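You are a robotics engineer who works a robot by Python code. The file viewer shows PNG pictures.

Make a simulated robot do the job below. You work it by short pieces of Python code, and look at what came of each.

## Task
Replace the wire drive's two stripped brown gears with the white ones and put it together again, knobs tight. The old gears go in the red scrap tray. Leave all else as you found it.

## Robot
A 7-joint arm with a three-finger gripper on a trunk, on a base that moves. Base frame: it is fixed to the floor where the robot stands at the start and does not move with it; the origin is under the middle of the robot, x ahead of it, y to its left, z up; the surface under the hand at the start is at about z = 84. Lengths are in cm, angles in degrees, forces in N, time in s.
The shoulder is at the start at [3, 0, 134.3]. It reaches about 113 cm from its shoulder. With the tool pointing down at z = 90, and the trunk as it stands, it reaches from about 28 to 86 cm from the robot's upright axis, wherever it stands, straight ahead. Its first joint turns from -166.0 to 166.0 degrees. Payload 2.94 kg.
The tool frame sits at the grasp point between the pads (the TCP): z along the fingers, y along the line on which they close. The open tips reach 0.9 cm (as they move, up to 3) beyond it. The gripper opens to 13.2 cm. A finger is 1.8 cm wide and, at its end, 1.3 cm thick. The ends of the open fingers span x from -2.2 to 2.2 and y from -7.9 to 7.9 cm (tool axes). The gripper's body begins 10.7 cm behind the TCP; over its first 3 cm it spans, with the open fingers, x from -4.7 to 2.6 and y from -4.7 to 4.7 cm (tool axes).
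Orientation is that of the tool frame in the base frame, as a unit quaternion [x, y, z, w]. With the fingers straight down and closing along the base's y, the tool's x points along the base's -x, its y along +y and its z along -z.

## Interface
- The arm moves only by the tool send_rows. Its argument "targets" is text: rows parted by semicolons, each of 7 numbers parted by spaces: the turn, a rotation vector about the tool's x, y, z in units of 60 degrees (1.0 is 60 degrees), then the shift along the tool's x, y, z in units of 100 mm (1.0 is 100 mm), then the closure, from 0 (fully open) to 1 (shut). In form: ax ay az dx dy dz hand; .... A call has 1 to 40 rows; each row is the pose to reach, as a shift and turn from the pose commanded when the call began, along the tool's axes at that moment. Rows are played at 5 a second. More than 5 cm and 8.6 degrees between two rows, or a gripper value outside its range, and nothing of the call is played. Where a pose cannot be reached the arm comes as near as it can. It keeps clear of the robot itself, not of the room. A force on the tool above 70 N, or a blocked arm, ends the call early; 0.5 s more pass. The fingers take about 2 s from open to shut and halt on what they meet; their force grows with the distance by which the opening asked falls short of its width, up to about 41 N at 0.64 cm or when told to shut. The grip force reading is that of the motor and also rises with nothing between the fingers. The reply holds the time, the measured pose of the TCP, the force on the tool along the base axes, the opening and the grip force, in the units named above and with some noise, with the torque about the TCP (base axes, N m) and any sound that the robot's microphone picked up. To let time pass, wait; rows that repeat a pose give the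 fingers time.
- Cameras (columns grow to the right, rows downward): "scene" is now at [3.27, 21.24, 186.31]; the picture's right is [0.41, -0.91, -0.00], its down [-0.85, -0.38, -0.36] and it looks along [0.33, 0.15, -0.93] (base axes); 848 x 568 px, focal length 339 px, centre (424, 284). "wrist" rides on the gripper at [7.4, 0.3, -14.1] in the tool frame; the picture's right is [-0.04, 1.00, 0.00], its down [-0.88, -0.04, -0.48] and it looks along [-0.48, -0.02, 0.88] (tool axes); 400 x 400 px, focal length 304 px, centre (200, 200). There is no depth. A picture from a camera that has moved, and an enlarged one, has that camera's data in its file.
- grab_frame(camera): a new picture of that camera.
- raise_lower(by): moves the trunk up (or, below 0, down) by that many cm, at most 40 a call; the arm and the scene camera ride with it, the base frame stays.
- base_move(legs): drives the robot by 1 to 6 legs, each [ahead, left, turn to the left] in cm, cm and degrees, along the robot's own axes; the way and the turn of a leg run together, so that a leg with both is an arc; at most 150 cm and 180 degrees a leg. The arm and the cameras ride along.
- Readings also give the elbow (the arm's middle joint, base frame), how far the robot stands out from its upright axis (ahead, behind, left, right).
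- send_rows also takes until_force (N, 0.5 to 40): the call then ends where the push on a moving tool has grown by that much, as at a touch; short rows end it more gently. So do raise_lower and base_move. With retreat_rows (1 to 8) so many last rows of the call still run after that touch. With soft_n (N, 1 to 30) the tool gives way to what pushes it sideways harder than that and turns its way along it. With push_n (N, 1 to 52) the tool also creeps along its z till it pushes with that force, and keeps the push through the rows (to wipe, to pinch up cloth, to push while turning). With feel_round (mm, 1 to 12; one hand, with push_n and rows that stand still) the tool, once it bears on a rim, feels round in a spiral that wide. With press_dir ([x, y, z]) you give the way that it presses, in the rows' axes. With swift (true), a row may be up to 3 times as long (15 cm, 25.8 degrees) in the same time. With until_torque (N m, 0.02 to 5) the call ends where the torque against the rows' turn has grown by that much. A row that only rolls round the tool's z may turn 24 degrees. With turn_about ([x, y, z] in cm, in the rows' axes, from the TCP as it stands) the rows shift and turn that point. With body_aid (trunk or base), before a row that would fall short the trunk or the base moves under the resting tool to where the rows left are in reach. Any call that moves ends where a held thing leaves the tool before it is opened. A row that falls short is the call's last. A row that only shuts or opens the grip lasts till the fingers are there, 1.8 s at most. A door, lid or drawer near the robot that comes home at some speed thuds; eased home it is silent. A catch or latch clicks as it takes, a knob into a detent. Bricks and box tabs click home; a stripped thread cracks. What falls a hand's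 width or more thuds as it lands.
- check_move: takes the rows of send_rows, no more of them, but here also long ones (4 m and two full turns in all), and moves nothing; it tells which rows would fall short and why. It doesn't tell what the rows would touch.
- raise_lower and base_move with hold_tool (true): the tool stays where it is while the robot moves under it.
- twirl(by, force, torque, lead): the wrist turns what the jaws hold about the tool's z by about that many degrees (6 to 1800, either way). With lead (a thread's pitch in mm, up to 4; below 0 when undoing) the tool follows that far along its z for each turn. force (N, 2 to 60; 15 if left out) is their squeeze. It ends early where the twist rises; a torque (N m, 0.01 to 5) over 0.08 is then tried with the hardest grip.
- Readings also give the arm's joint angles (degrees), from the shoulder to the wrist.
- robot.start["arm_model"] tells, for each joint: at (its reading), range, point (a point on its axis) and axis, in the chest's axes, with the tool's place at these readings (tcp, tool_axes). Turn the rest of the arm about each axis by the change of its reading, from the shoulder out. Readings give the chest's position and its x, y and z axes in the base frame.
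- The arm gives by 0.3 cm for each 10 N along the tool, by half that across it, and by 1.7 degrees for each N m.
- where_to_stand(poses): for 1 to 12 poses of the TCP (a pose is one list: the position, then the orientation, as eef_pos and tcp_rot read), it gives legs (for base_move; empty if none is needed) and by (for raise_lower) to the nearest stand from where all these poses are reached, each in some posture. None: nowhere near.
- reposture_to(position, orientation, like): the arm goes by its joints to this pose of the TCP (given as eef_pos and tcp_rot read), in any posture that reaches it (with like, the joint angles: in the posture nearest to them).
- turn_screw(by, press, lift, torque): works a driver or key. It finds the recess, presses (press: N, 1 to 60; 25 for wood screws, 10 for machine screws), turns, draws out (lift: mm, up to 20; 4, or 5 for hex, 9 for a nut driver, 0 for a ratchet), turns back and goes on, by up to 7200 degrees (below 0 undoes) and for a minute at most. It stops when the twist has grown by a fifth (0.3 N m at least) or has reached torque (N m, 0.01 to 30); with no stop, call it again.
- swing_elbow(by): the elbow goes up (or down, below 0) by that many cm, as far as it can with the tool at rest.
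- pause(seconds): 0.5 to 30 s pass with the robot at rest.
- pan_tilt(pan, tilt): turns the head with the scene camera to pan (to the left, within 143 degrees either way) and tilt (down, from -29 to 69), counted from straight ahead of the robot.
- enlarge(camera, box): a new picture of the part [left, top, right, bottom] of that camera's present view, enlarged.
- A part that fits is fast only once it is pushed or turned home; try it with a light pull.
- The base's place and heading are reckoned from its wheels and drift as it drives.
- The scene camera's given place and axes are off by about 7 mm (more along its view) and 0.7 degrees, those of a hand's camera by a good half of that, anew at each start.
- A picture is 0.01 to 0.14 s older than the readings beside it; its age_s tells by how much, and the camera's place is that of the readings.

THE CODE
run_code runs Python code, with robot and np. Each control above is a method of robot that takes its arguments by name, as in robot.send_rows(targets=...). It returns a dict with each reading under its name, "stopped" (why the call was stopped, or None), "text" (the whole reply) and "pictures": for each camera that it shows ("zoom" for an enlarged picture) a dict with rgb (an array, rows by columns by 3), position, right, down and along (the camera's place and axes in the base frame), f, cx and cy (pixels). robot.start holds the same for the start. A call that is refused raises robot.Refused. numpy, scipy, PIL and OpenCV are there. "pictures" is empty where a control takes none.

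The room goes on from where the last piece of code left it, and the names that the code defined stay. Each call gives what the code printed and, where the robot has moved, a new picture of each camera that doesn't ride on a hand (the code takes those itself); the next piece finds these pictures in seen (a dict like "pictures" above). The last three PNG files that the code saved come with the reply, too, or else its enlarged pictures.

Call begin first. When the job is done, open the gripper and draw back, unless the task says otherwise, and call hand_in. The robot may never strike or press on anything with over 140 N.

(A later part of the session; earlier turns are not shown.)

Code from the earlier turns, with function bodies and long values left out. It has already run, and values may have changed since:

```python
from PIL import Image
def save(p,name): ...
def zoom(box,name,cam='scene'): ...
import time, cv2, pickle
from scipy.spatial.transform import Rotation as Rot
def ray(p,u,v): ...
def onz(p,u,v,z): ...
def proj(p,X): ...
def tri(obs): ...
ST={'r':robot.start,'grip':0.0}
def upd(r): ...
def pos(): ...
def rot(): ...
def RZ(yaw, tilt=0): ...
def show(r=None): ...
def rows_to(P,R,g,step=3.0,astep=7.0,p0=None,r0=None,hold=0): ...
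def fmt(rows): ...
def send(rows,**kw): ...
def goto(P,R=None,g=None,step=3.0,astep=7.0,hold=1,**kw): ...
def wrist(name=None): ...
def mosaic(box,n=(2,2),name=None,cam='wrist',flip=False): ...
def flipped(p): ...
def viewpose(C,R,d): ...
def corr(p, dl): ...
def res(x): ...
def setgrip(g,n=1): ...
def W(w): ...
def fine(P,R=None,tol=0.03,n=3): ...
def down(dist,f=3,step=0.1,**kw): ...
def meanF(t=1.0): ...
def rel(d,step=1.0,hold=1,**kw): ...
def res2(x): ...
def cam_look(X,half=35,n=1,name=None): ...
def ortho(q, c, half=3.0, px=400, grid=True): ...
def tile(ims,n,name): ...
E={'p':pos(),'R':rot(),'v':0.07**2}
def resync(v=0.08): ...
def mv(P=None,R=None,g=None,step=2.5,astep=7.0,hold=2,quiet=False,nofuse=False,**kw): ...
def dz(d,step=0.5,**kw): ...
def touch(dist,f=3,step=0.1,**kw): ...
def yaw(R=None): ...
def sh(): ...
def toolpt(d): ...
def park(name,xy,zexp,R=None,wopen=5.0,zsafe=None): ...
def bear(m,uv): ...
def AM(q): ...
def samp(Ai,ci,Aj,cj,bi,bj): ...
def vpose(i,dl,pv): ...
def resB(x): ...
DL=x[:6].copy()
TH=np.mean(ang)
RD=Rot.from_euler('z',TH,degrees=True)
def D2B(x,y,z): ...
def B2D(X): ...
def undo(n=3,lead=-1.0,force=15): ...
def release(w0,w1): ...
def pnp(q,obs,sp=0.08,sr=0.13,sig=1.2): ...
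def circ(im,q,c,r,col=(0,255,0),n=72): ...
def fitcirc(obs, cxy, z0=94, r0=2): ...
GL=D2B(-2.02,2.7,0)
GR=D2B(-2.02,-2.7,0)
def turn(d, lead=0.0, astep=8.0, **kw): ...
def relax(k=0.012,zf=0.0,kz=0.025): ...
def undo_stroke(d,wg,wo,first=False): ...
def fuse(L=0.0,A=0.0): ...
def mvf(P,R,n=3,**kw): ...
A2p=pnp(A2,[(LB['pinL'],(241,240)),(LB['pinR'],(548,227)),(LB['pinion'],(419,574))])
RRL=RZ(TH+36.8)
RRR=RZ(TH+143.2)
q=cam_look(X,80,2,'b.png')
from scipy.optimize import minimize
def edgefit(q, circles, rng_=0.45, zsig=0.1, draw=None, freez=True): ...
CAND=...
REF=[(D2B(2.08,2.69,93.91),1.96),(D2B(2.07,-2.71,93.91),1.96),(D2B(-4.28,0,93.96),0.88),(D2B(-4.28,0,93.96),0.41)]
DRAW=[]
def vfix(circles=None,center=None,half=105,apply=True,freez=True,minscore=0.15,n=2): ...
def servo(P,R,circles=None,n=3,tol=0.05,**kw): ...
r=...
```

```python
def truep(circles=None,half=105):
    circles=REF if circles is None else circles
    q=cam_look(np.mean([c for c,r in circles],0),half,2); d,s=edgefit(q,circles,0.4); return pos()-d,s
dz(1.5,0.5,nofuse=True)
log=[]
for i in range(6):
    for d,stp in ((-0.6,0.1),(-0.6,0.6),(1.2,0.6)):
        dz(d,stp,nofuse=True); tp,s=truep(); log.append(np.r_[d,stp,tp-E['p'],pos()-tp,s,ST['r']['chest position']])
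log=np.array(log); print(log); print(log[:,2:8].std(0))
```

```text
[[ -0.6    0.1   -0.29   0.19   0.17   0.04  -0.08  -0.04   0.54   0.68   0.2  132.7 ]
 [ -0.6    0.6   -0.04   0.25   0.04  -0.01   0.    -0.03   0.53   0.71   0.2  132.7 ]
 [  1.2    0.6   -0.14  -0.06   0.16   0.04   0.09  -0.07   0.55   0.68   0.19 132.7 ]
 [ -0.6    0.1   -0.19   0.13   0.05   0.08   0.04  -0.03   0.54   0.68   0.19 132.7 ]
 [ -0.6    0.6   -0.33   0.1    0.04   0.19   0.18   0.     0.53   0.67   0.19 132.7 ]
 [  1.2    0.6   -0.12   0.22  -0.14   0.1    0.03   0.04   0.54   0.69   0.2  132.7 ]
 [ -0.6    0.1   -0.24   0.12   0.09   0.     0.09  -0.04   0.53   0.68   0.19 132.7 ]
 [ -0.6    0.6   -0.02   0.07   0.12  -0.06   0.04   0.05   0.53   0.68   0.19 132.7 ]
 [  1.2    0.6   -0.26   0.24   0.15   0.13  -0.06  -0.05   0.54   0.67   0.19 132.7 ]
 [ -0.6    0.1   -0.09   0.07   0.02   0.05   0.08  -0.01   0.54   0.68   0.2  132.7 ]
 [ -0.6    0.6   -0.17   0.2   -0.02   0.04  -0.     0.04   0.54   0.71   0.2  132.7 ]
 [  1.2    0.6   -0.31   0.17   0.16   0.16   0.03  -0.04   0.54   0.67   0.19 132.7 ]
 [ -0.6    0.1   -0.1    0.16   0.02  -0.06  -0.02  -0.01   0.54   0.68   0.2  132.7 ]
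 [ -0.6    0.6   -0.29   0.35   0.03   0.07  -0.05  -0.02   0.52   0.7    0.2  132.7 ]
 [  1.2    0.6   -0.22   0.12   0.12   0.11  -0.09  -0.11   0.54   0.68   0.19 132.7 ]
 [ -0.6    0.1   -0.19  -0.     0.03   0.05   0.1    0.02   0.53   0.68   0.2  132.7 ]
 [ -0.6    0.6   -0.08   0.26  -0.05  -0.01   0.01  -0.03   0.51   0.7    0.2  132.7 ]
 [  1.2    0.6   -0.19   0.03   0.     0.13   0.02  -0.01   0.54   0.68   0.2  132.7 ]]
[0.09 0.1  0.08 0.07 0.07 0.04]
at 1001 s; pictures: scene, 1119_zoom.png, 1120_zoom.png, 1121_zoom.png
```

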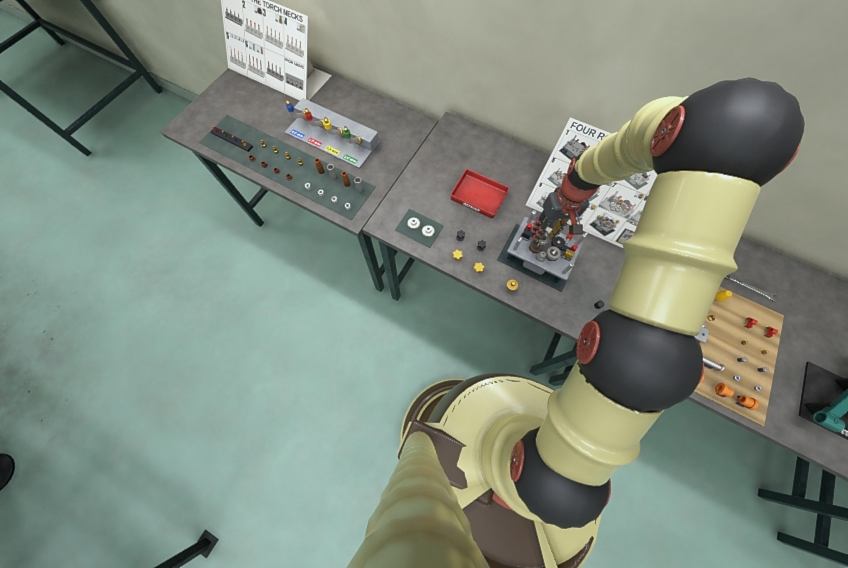

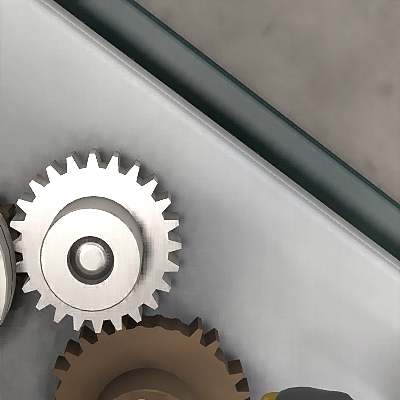

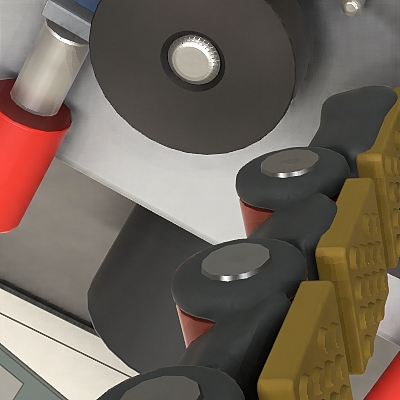

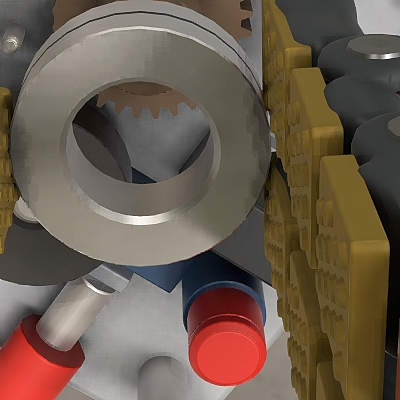

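```python
log=[]
for d in [(0,0,-0.03)]*7+[(0.03,0,0)]*5+[(0,0,-0.07)]*5:
    mv(E['p']+d,nofuse=True,hold=1); tp,s=truep(); log.append(np.r_[d,tp-E['p'],pos()-tp,s])
print(np.array(log))
Image.fromarray(wrist()['rgb']).save('a.png')
```

```text
[[ 0.    0.   -0.03 -0.22  0.02  0.02  0.13  0.02 -0.02  0.54]
 [ 0.    0.   -0.03 -0.22  0.03  0.05  0.13  0.02 -0.01  0.54]
 [ 0.    0.   -0.03 -0.21  0.03  0.07  0.13  0.02 -0.01  0.55]
 [ 0.    0.   -0.03 -0.33  0.1  -0.07  0.13  0.03  0.05  0.55]
 [ 0.    0.   -0.03 -0.34  0.1  -0.    0.13  0.03  0.04  0.55]
 [ 0.    0.   -0.03 -0.33  0.11  0.02  0.13  0.03  0.04  0.55]
 [ 0.    0.   -0.03 -0.32  0.11  0.04  0.12  0.03  0.05  0.55]
 [ 0.03  0.    0.   -0.02  0.13 -0.04  0.04 -0.    0.03  0.55]
 [ 0.03  0.    0.   -0.04  0.13 -0.04  0.03 -0.    0.04  0.55]
 [ 0.03  0.    0.   -0.05 -0.02 -0.02 -0.03  0.06  0.05  0.54]
 [ 0.03  0.    0.   -0.07  0.   -0.02 -0.03  0.04  0.04  0.54]
 [ 0.03  0.    0.    0.    0.14 -0.06 -0.06  0.05  0.08  0.54]
 [ 0.    0.   -0.07  0.06  0.14 -0.04 -0.09  0.09  0.04  0.54]
 [ 0.    0.   -0.07  0.06  0.14  0.05 -0.08  0.08  0.03  0.54]
 [ 0.    0.   -0.07  0.07  0.15  0.11 -0.08  0.08  0.03  0.54]
 [ 0.    0.   -0.07 -0.12 -0.04  0.05  0.05 -0.02 -0.08  0.55]
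 [ 0.    0.   -0.07 -0.12 -0.03  0.14  0.05 -0.02 -0.08  0.55]]
at 1010 s; pictures: scene, a.png
```

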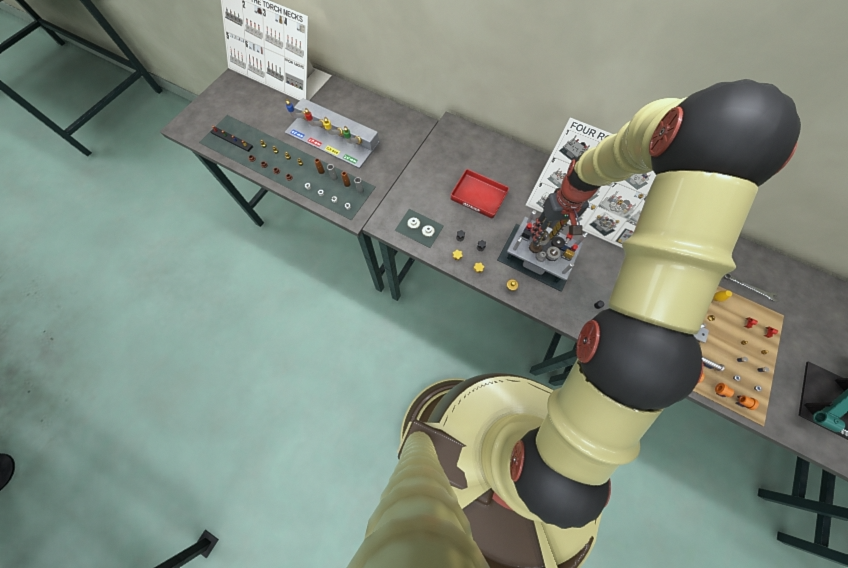

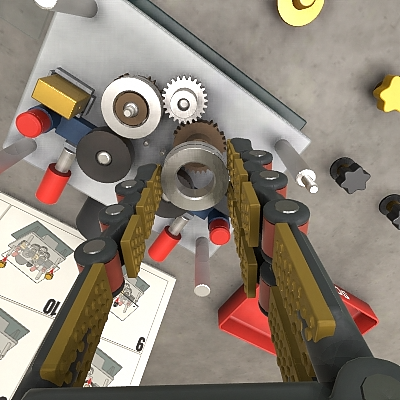

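```python
BIAS=np.array([0.04,0.02,-0.02])
def fuse(L=0.0,A=0.0):
    r=ST['r']; F=np.array(r['force'])
    E['v']+=(0.008*L)**2+(0.001*A)**2+0.008**2
    if np.linalg.norm(F)<2.5 and (L>0.15 or A>3):
        dr=(E['R'].inv()*rot()).as_rotvec()
        if np.degrees(np.linalg.norm(dr))>0.9 or np.linalg.norm(pos()-E['p'])>0.7:
            print('  resync',np.degrees(dr),pos()-E['p']); resync(0.12); return
        K=E['v']/(E['v']+0.115**2); E['p']=E['p']+K*(pos()-BIAS-E['p']); E['v']*=1-K
        E['R']=E['R']*Rot.from_rotvec(max(0.6*K,0.15)*dr)
def settle(P,R,n=6,vis=False,circles=None,amp=0.5):
    # average the pose over a few short vertical moves, then aim at P
    P=np.array(P,float); mv(P,R); es=[];rs=[]
    for i in range(n):
        mv(E['p']+[0,0,amp if i%2==0 else -amp],nofuse=True,hold=1)
        tp=pos()-BIAS
        if vis:
            t2,s=truep(circles)
            if s>0.2 and np.linalg.norm(t2-tp)<0.35: tp=np.r_[t2[:2],0.5*(t2[2]+tp[2])]
            else: print('  weak fit',s,t2-tp)
        es.append(tp-E['p']); rs.append((E['R'].inv()*rot()).as_rotvec())
    m=np.mean(es,0); K=0.9; E['p']=E['p']+K*m; E['R']=E['R']*Rot.from_rotvec(0.8*np.mean(rs,0)); E['v']=0.04**2
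    print('settle: mean',m,'sd',np.std(es,0))
    mv(P,R,nofuse=True)
resync(0.12)
dz(5,1.5); mv([65.5,24,106],RZ(0))
park('rollL',(65.5,24),83.95+3.27,RZ(0))
release(4.0,5.2); a=mosaic([120,70,280,230],(1,1),flip=True); dz(3,1.0); mv([65.5,24,106]); setgrip(W(4.7),2)
mv([*GR[:2],105],RZ(70)); mv([*GR[:2],103],RRR); settle([*GR[:2],98.2],RRR,4,True); sh()
r=mv([*GR[:2],96.0],RRR,step=0.15,until_force=3,nofuse=True); sh()
b=mosaic([120,70,280,230],(1,1),flip=True); tile([a['rgb'],b['rgb']],2,'a.png')
```

```text
t 1021.0 pos [65.58, 24.01, 87.45] yaw/pitch/roll [-0.1 -0.1 -0.1] F [0.1, -1.1, 1.0] T [0.01, 0.04, 0.0] w 3.86 ff 38.5 stop stopped in row 13: the force on the tool changed by as much as was asked; the commanded pose now lies on the row's line, as far along as the tool got
   est [65.5  24.   87.45] yaw 0.0
F [-0.4  0.   0.2]
settle: mean [ 0.03 -0.11  0.01] sd [0.07 0.02 0.06]
t 1037.9 pos [61.57, 2.9, 98.15] yaw/pitch/roll [138.5   0.   -0.1] F [0.1, -0.3, 0.1] T [0.01, -0.03, 0.02] w 4.71 ff 0.0 stop None
   est [61.6   2.75 98.2 ] yaw 138.4
t 1041.5 pos [61.72, 2.76, 96.1] yaw/pitch/roll [138.5   0.   -0.1] F [0.9, -0.6, -0.1] T [0.02, -0.01, -0.01] w 4.71 ff 0.0 stop None
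   est [61.6   2.75 96.  ] yaw 138.4
at 1042 s; pictures: scene, a.png
```

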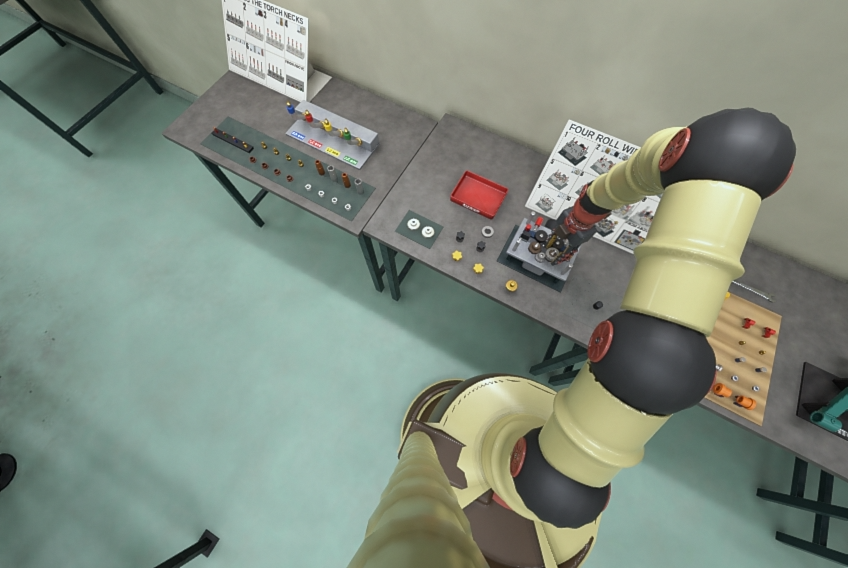

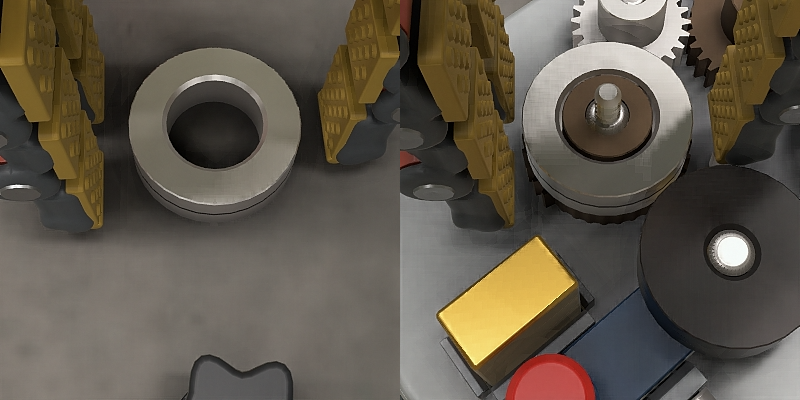

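```python
setgrip(W(4.25),2); setgrip(W(3.7),3); print(relax()); setgrip(1.0,2); print(meanF(0.5)); sh()
a=mosaic([120,70,280,230],(1,1),flip=True)
r=dz(1.5,0.1,until_force=6,nofuse=True); sh()
assert not r['stopped']
r=dz(2.0,0.2,until_force=6); b=mosaic([120,70,280,230],(1,1),flip=True)
dz(6.5,1.5); mv([63,18,106],RZ(50)); mv([66.5,33,106],RZ(0))
park('rollR',(66.5,33),87.35,RZ(0))
release(4.0,5.2); c=mosaic([120,70,280,230],(1,1),flip=True); dz(3,1.0); mv([66.5,33,106]); setgrip(0.0)
tile([a['rgb'],b['rgb'],c['rgb']],3,'a.png')
R=RZ(TH); mv(viewpose(D2B(-1,0,94),R,29),R); upd(robot.pause(seconds=0.6)); 
A3=corr(mosaic([130,130,270,270],(3,3),'b.png',flip=True),DL)
```

```text
[-1.  -1.7 -0.1]
(array([-0.8, -2.4, -0.1]), array([-0.09,  0.03, -0.01]))
t 1045.9 pos [61.53, 2.8, 96.1] yaw/pitch/roll [138.3  -0.2  -0.3] F [-0.8, -2.4, -0.1] T [-0.09, 0.03, -0.01] w 3.91 ff 38.6 stop None
   est [61.6   2.75 96.  ] yaw 138.4
t 1049.5 pos [61.79, 2.81, 97.54] yaw/pitch/roll [138.3  -0.4  -0.3] F [-0.2, -0.8, -0.6] T [-0.02, 0.01, 0.0] w 3.91 ff 38.4 stop None
   est [61.6   2.75 97.5 ] yaw 138.4
t 1067.2 pos [66.62, 33.12, 87.5] yaw/pitch/roll [-0.1  0.1 -0.1] F [-0.6, -0.4, 0.0] T [0.02, 0.0, 0.02] w 3.91 ff 38.8 stop stopped in row 14: the force on the tool changed by as much as was asked; the commanded pose now lies on the row's line, as far along as the tool got
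   est [66.5 33.  87.5] yaw 0.0
F [-0.2 -0.5  0.7]
at 1079 s; pictures: scene, a.png, b.png
```

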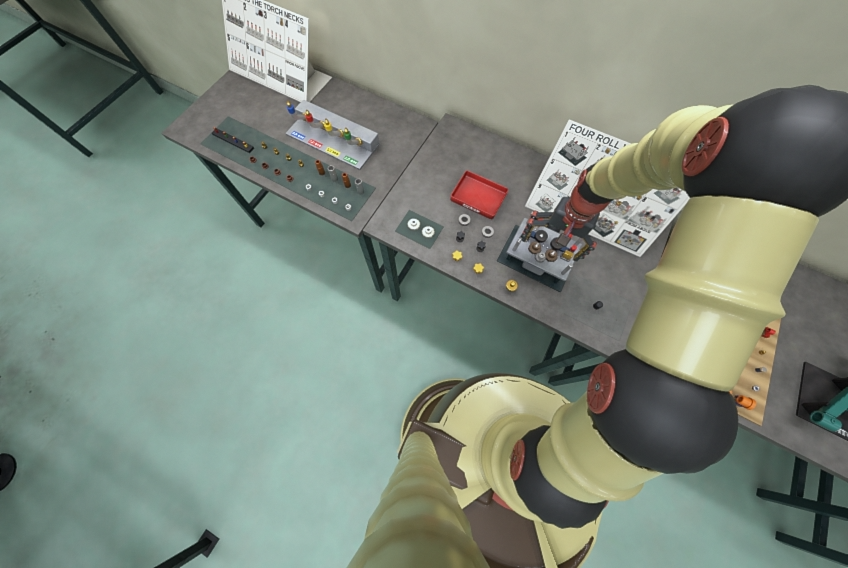

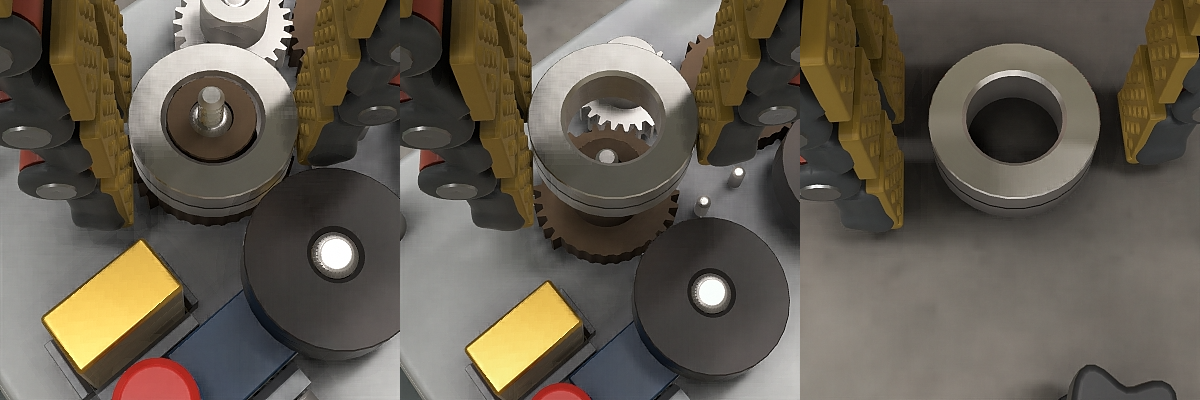

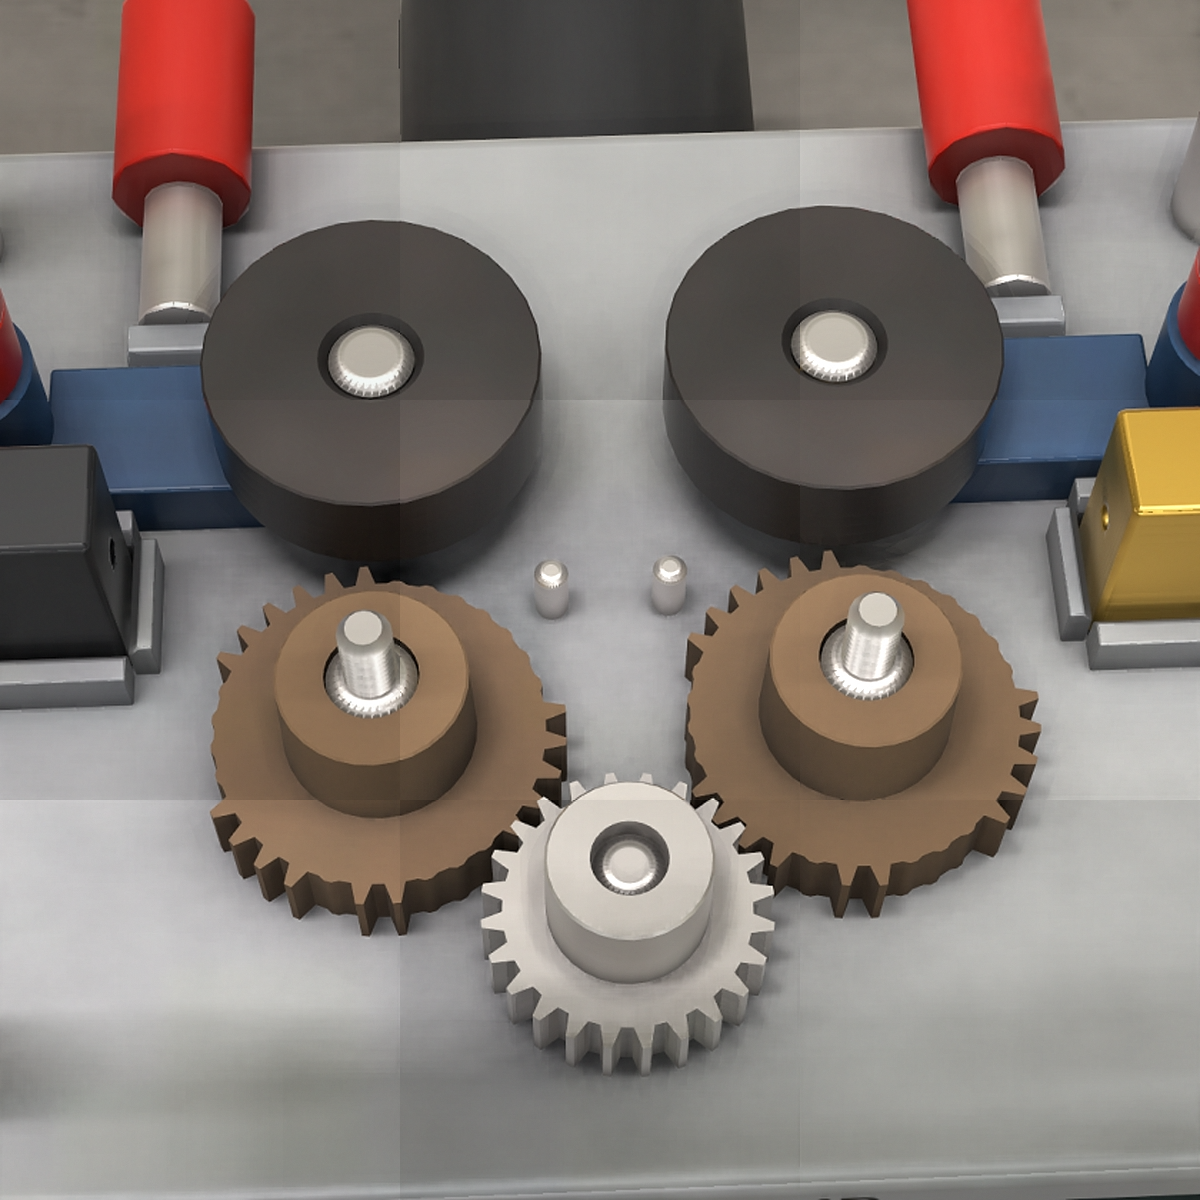

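```python
setgrip(W(3.0),2)
mv([*GL[:2],104],RRL); settle([*GL[:2],98.4],RRL,4,True)
r=mv([*GL[:2],95.95],RRL,step=0.15,until_force=3,nofuse=True); sh()
assert not r['stopped']
setgrip(W(2.4),2); setgrip(W(1.8),3); print(relax()); setgrip(1.0,2); print(meanF(0.5)); sh()
GEAR0=vfix(apply=False); ims=[mosaic([100,70,280,250],(1,1),flip=True)['rgb']]; GEARH=mosaic([120,70,280,230],(2,2),flip=True)
for k in range(3):
    r=dz(0.6,0.06,until_force=6,nofuse=True); sh(); ims.append(mosaic([60,90,240,270],(1,1),flip=True)['rgb'])
    if r['stopped']: break
tile(ims,2,'a.png')
```

```text
settle: mean [ 0.14  0.01 -0.05] sd [0.15 0.07 0.05]
t 1091.5 pos [62.03, 8.17, 95.98] yaw/pitch/roll [31.9 -0.1  0. ] F [1.2, 0.2, -0.2] T [0.0, 0.02, -0.02] w 3.02 ff 0.1 stop None
   est [62.05  8.14 95.95] yaw 32.0
[-0.6  2.  -0.1]
(array([-2.7, -2.5, -0.2]), array([-0.05,  0.1 , -0.01]))
t 1096.6 pos [62.04, 8.17, 95.94] yaw/pitch/roll [32.   0.4 -0.1] F [-2.7, -2.5, -0.2] T [-0.05, 0.1, -0.01] w 2.03 ff 38.8 stop None
   est [62.04  8.16 95.95] yaw 32.0
vfix d [-0.   -0.03  0.01] score 0.51 true [62.04  8.2  95.93] est [62.04  8.16 95.95]
t 1099.2 pos [62.07, 8.15, 96.52] yaw/pitch/roll [31.8  0.3  0. ] F [-1.4, -1.7, -1.5] T [-0.05, 0.05, -0.01] w 2.03 ff 38.9 stop None
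   est [62.04  8.16 96.55] yaw 32.0
t 1101.8 pos [61.94, 8.14, 97.2] yaw/pitch/roll [31.8  0.4  0.1] F [-2.1, 0.8, -2.0] T [0.0, 0.06, 0.01] w 2.03 ff 38.7 stop None
   est [62.04  8.16 97.15] yaw 32.0
t 1104.4 pos [62.04, 8.13, 97.68] yaw/pitch/roll [31.8  0.4  0.1] F [-2.6, 1.2, -0.3] T [0.02, 0.11, 0.0] w 2.03 ff 38.6 stop None
   est [62.04  8.16 97.75] yaw 32.0
at 1104 s; pictures: scene, a.png
```

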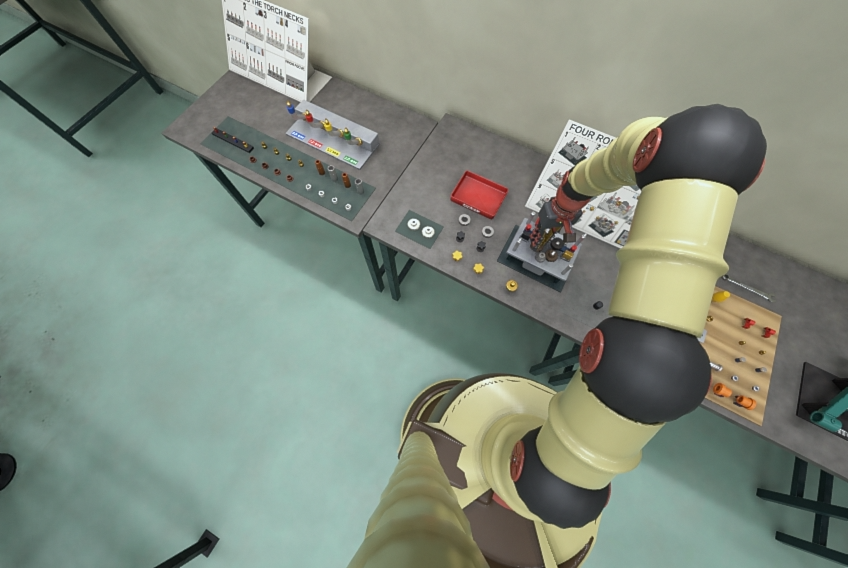

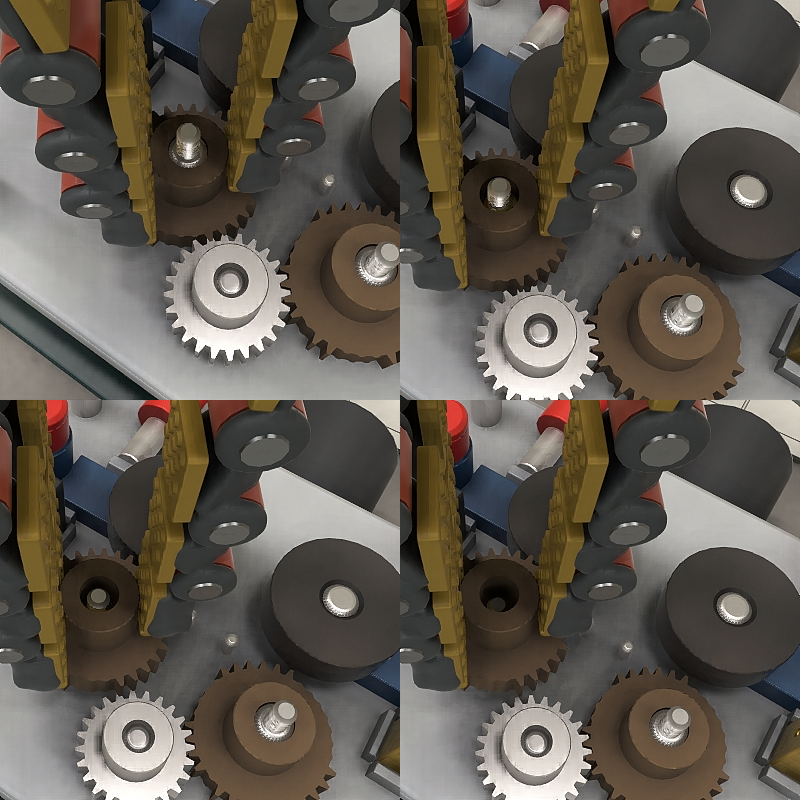

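```python
r=dz(2.2,0.12,until_force=6,nofuse=True); sh(); assert not r['stopped']
dz(6,1.5); mv([70,28,106],RZ(-5)); sh()
T2=corr(mosaic([0,0,400,400],(2,2),'a.png',flip=True),DL)
for P in ([76.5,29,88.5],[77,35,88.5]):
    print(robot.check_move(targets=fmt(rows_to(P,RZ(-5),1.0,p0=E['p'],r0=E['R'])))['text'][:400])
```

```text
t 1108.8 pos [61.97, 8.24, 100.05] yaw/pitch/roll [31.8  0.3  0. ] F [0.1, -0.5, 0.1] T [-0.02, 0.0, -0.01] w 2.03 ff 39.3 stop None
   est [62.04  8.16 99.95] yaw 32.0
t 1112.9 pos [69.94, 27.81, 105.82] yaw/pitch/roll [-4.9 -0.2 -0. ] F [0.4, -0.1, 0.5] T [0.03, 0.0, 0.01] w 2.03 ff 38.6 stop None
   est [ 69.93  27.85 105.88] yaw -5.0
every row is in reach
every row is in reach
at 1113 s; pictures: scene, a.png
```

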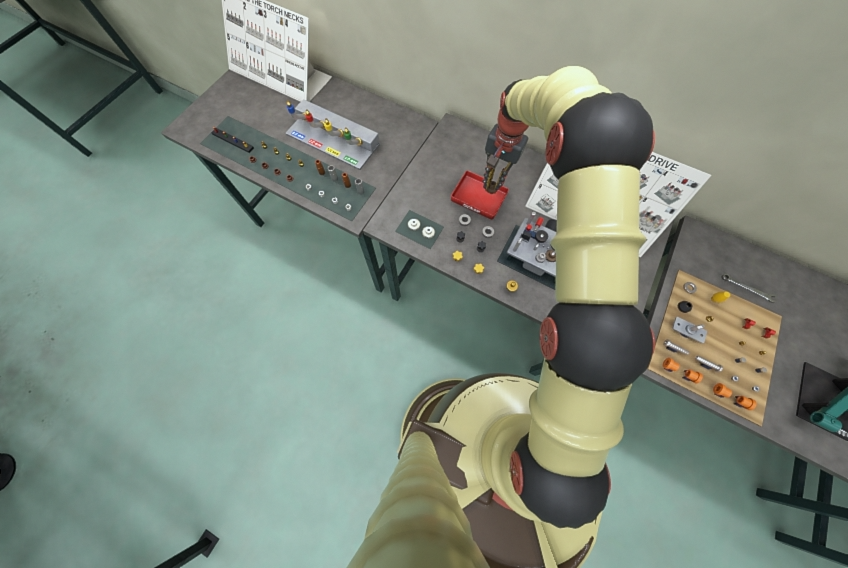

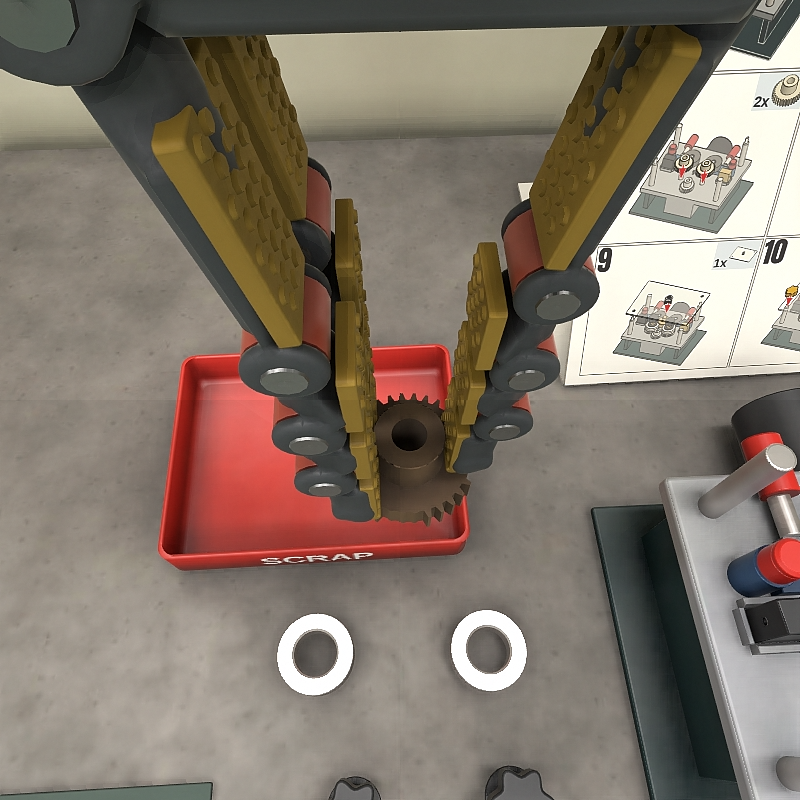

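```python
for uv in ((160,553),(468,538),(183,356),(446,346)): print(onz(T2,*uv,86.5))
mv([77.5,35,100],RZ(-5)); print(ST['r']['joint angles'])
park('old1',(77.5,35),83.95+0.25+4.3,RZ(-5)); print(ST['r']['joint angles'])
release(2.2,3.4); a=mosaic([50,50,350,350],(1,1),flip=True); dz(4,1.0); b=mosaic([50,50,350,350],(1,1),flip=True)
mv([72,30,106]); tile([a['rgb'],b['rgb']],2,'a.png'); sh()
```

```text
[72.89 40.88 86.5 ]
[71.44 24.06 86.5 ]
[85.59 40.03 86.5 ]
[84.09 23.09 86.5 ]
[-25.2, 68.3, 5.7, 44.7, 0.4, 61.0, 29.8]
t 1122.7 pos [77.42, 35.02, 88.84] yaw/pitch/roll [-4.7 -0.2 -0.1] F [-0.3, 0.6, 1.1] T [0.01, 0.07, -0.03] w 2.03 ff 39.1 stop stopped in row 16: the force on the tool changed by as much as was asked; the commanded pose now lies on the row's line, as far along as the tool got
   est [77.5  35.   88.84] yaw -5.0
F [-0.2  0.4  1.6]
[-25.1, 78.5, 6.5, 38.5, -0.2, 56.0, 30.1]
t 1128.6 pos [72.01, 30.07, 105.92] yaw/pitch/roll [-5.   0.1 -0.3] F [-0.5, -0.3, 0.2] T [0.0, -0.01, 0.03] w 3.41 ff 0.1 stop None
   est [ 71.98  30.03 105.96] yaw -5.0
at 1129 s; pictures: scene, a.png
```

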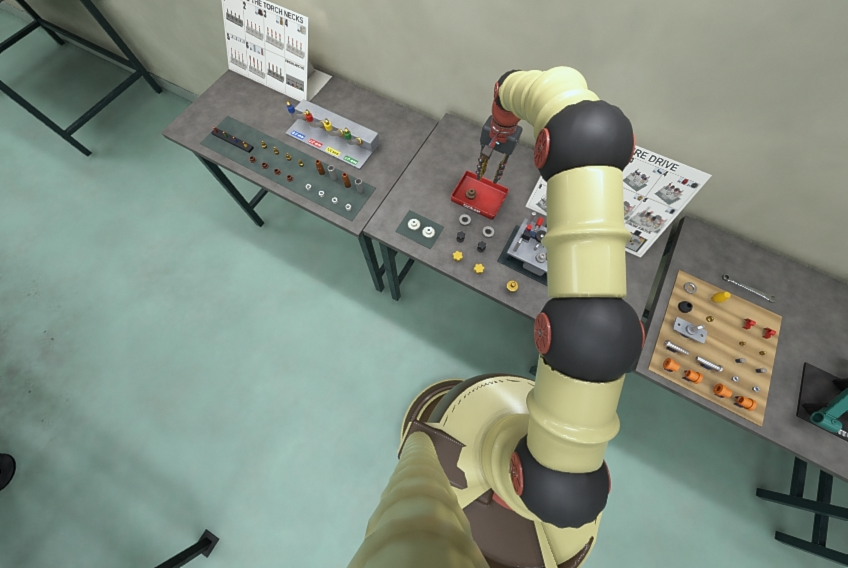

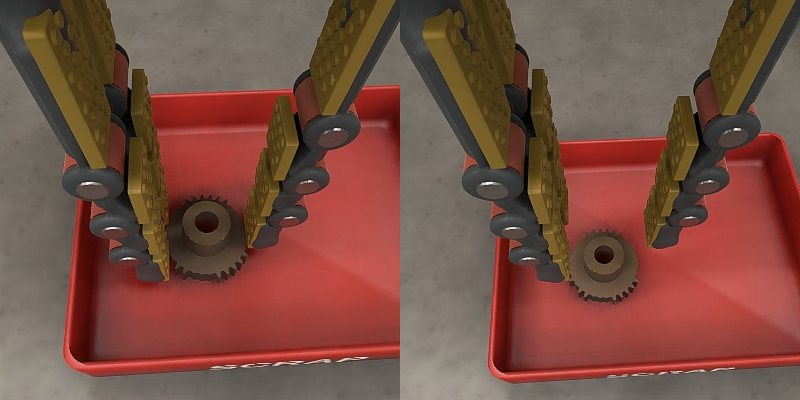

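```python
setgrip(W(3.0),2)
mv([*GR[:2],106],RZ(70)); mv([*GR[:2],103],RRR); settle([*GR[:2],98.4],RRR,4,True)
r=mv([*GR[:2],95.95],RRR,step=0.15,until_force=3,nofuse=True); sh()
assert not r['stopped']
setgrip(W(2.4),2); setgrip(W(1.8),3); print(relax()); setgrip(1.0,2); print(meanF(0.5)); sh()
vfix(apply=False); ims=[mosaic([60,70,260,270],(1,1),flip=True)['rgb']]
for k in range(3):
    r=dz(0.6,0.06,until_force=6,nofuse=True); sh(); ims.append(mosaic([60,70,260,270],(1,1),flip=True)['rgb'])
    if r['stopped']: break
tile(ims,2,'a.png')
```

```text
settle: mean [0.04 0.07 0.08] sd [0.07 0.07 0.07]
t 1144.3 pos [61.61, 2.76, 95.87] yaw/pitch/roll [138.4   0.   -0.1] F [-0.1, 0.1, -0.5] T [0.0, 0.03, -0.02] w 2.99 ff 0.2 stop None
   est [61.6   2.75 95.95] yaw 138.4
[-0.8 -1.6  0.5]
(array([-1.8, -2. ,  1.5]), array([-0.02,  0.01,  0.01]))
t 1148.9 pos [61.58, 2.75, 95.86] yaw/pitch/roll [138.3   0.1   0.1] F [-1.8, -2.0, 1.5] T [-0.02, 0.01, 0.01] w 2.08 ff 38.5 stop None
   est [61.6   2.75 95.95] yaw 138.4
vfix d [-0.05  0.06  0.02] score 0.59 true [61.63  2.69 95.84] est [61.6   2.75 95.95]
t 1151.5 pos [61.55, 2.89, 96.53] yaw/pitch/roll [138.3  -0.1   0.2] F [1.6, 1.4, -1.6] T [0.05, -0.07, 0.0] w 2.08 ff 38.8 stop None
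   est [61.6   2.75 96.55] yaw 138.4
t 1154.1 pos [61.65, 2.85, 97.08] yaw/pitch/roll [138.3   0.1   0.1] F [0.4, -1.6, -0.6] T [-0.03, 0.01, 0.0] w 2.08 ff 38.1 stop None
   est [61.6   2.75 97.15] yaw 138.4
t 1156.7 pos [61.59, 2.87, 97.81] yaw/pitch/roll [138.3   0.2   0.2] F [-1.0, 0.1, -0.7] T [0.01, 0.0, -0.01] w 2.08 ff 38.5 stop None
   est [61.6   2.75 97.75] yaw 138.4
at 1157 s; pictures: scene, a.png
```

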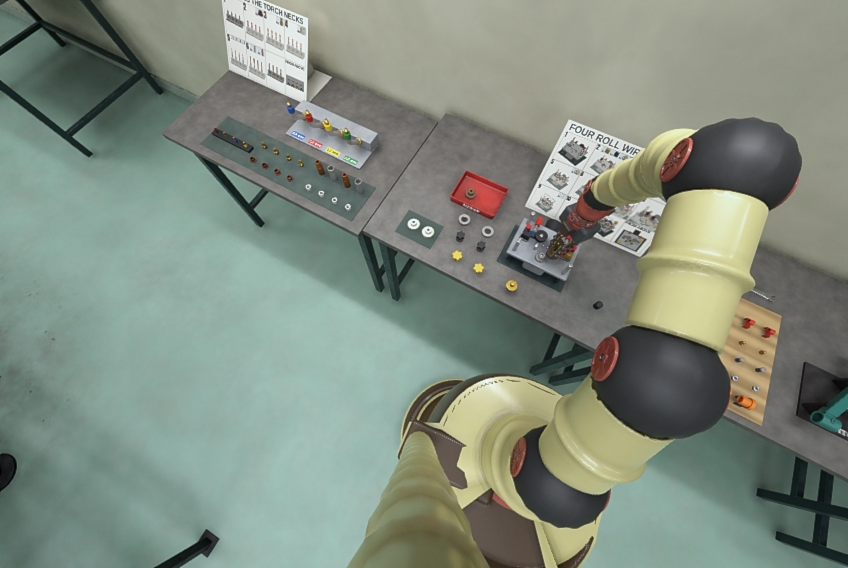

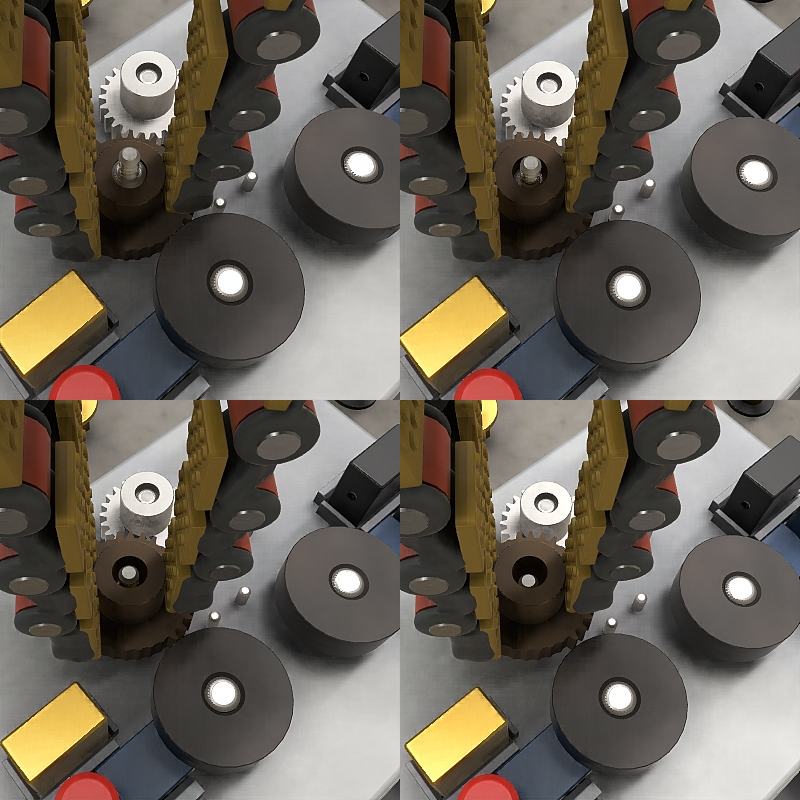

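```python
r=dz(2.2,0.12,until_force=6,nofuse=True); assert not r['stopped']
dz(6,1.5); mv([66,18,106],RZ(50)); mv([77,28.7,104],RZ(-5))
park('old2',(77,28.7),88.75,RZ(-5))
release(2.2,3.2); dz(4,1.0); b=mosaic([50,50,350,350],(1,1),'a.png',flip=True)
mv([72,28,106]); setgrip(0.0)
R=RZ(TH); mv(viewpose(D2B(-1,0,94),R,29),R); upd(robot.pause(seconds=0.6)); 
A4=corr(mosaic([130,130,270,270],(3,3),'b.png',flip=True),DL)
mv([54,45.7,104],RZ(-5)); mv([54,45.7,96],RZ(-5)); upd(robot.pause(seconds=0.6)); sh()
WG=cam_look([57.8,45.7,85.5],90,3,'c.png')
```

```text
t 1175.3 pos [76.91, 28.78, 88.83] yaw/pitch/roll [-5.   0.2  0. ] F [0.3, -1.7, 0.9] T [-0.05, -0.03, 0.0] w 2.08 ff 37.9 stop stopped in row 15: the force on the tool changed by as much as was asked; the commanded pose now lies on the row's line, as far along as the tool got
   est [77.   28.7  88.83] yaw -5.0
F [0.3 0.1 0.2]
t 1193.1 pos [53.9, 45.58, 95.89] yaw/pitch/roll [-5.   0.  -0.1] F [0.8, -0.9, 0.2] T [0.01, -0.01, 0.0] w 13.15 ff 0.0 stop None
   est [53.92 45.62 95.95] yaw -5.0
at 1193 s; pictures: scene, a.png, b.png, c.png
```

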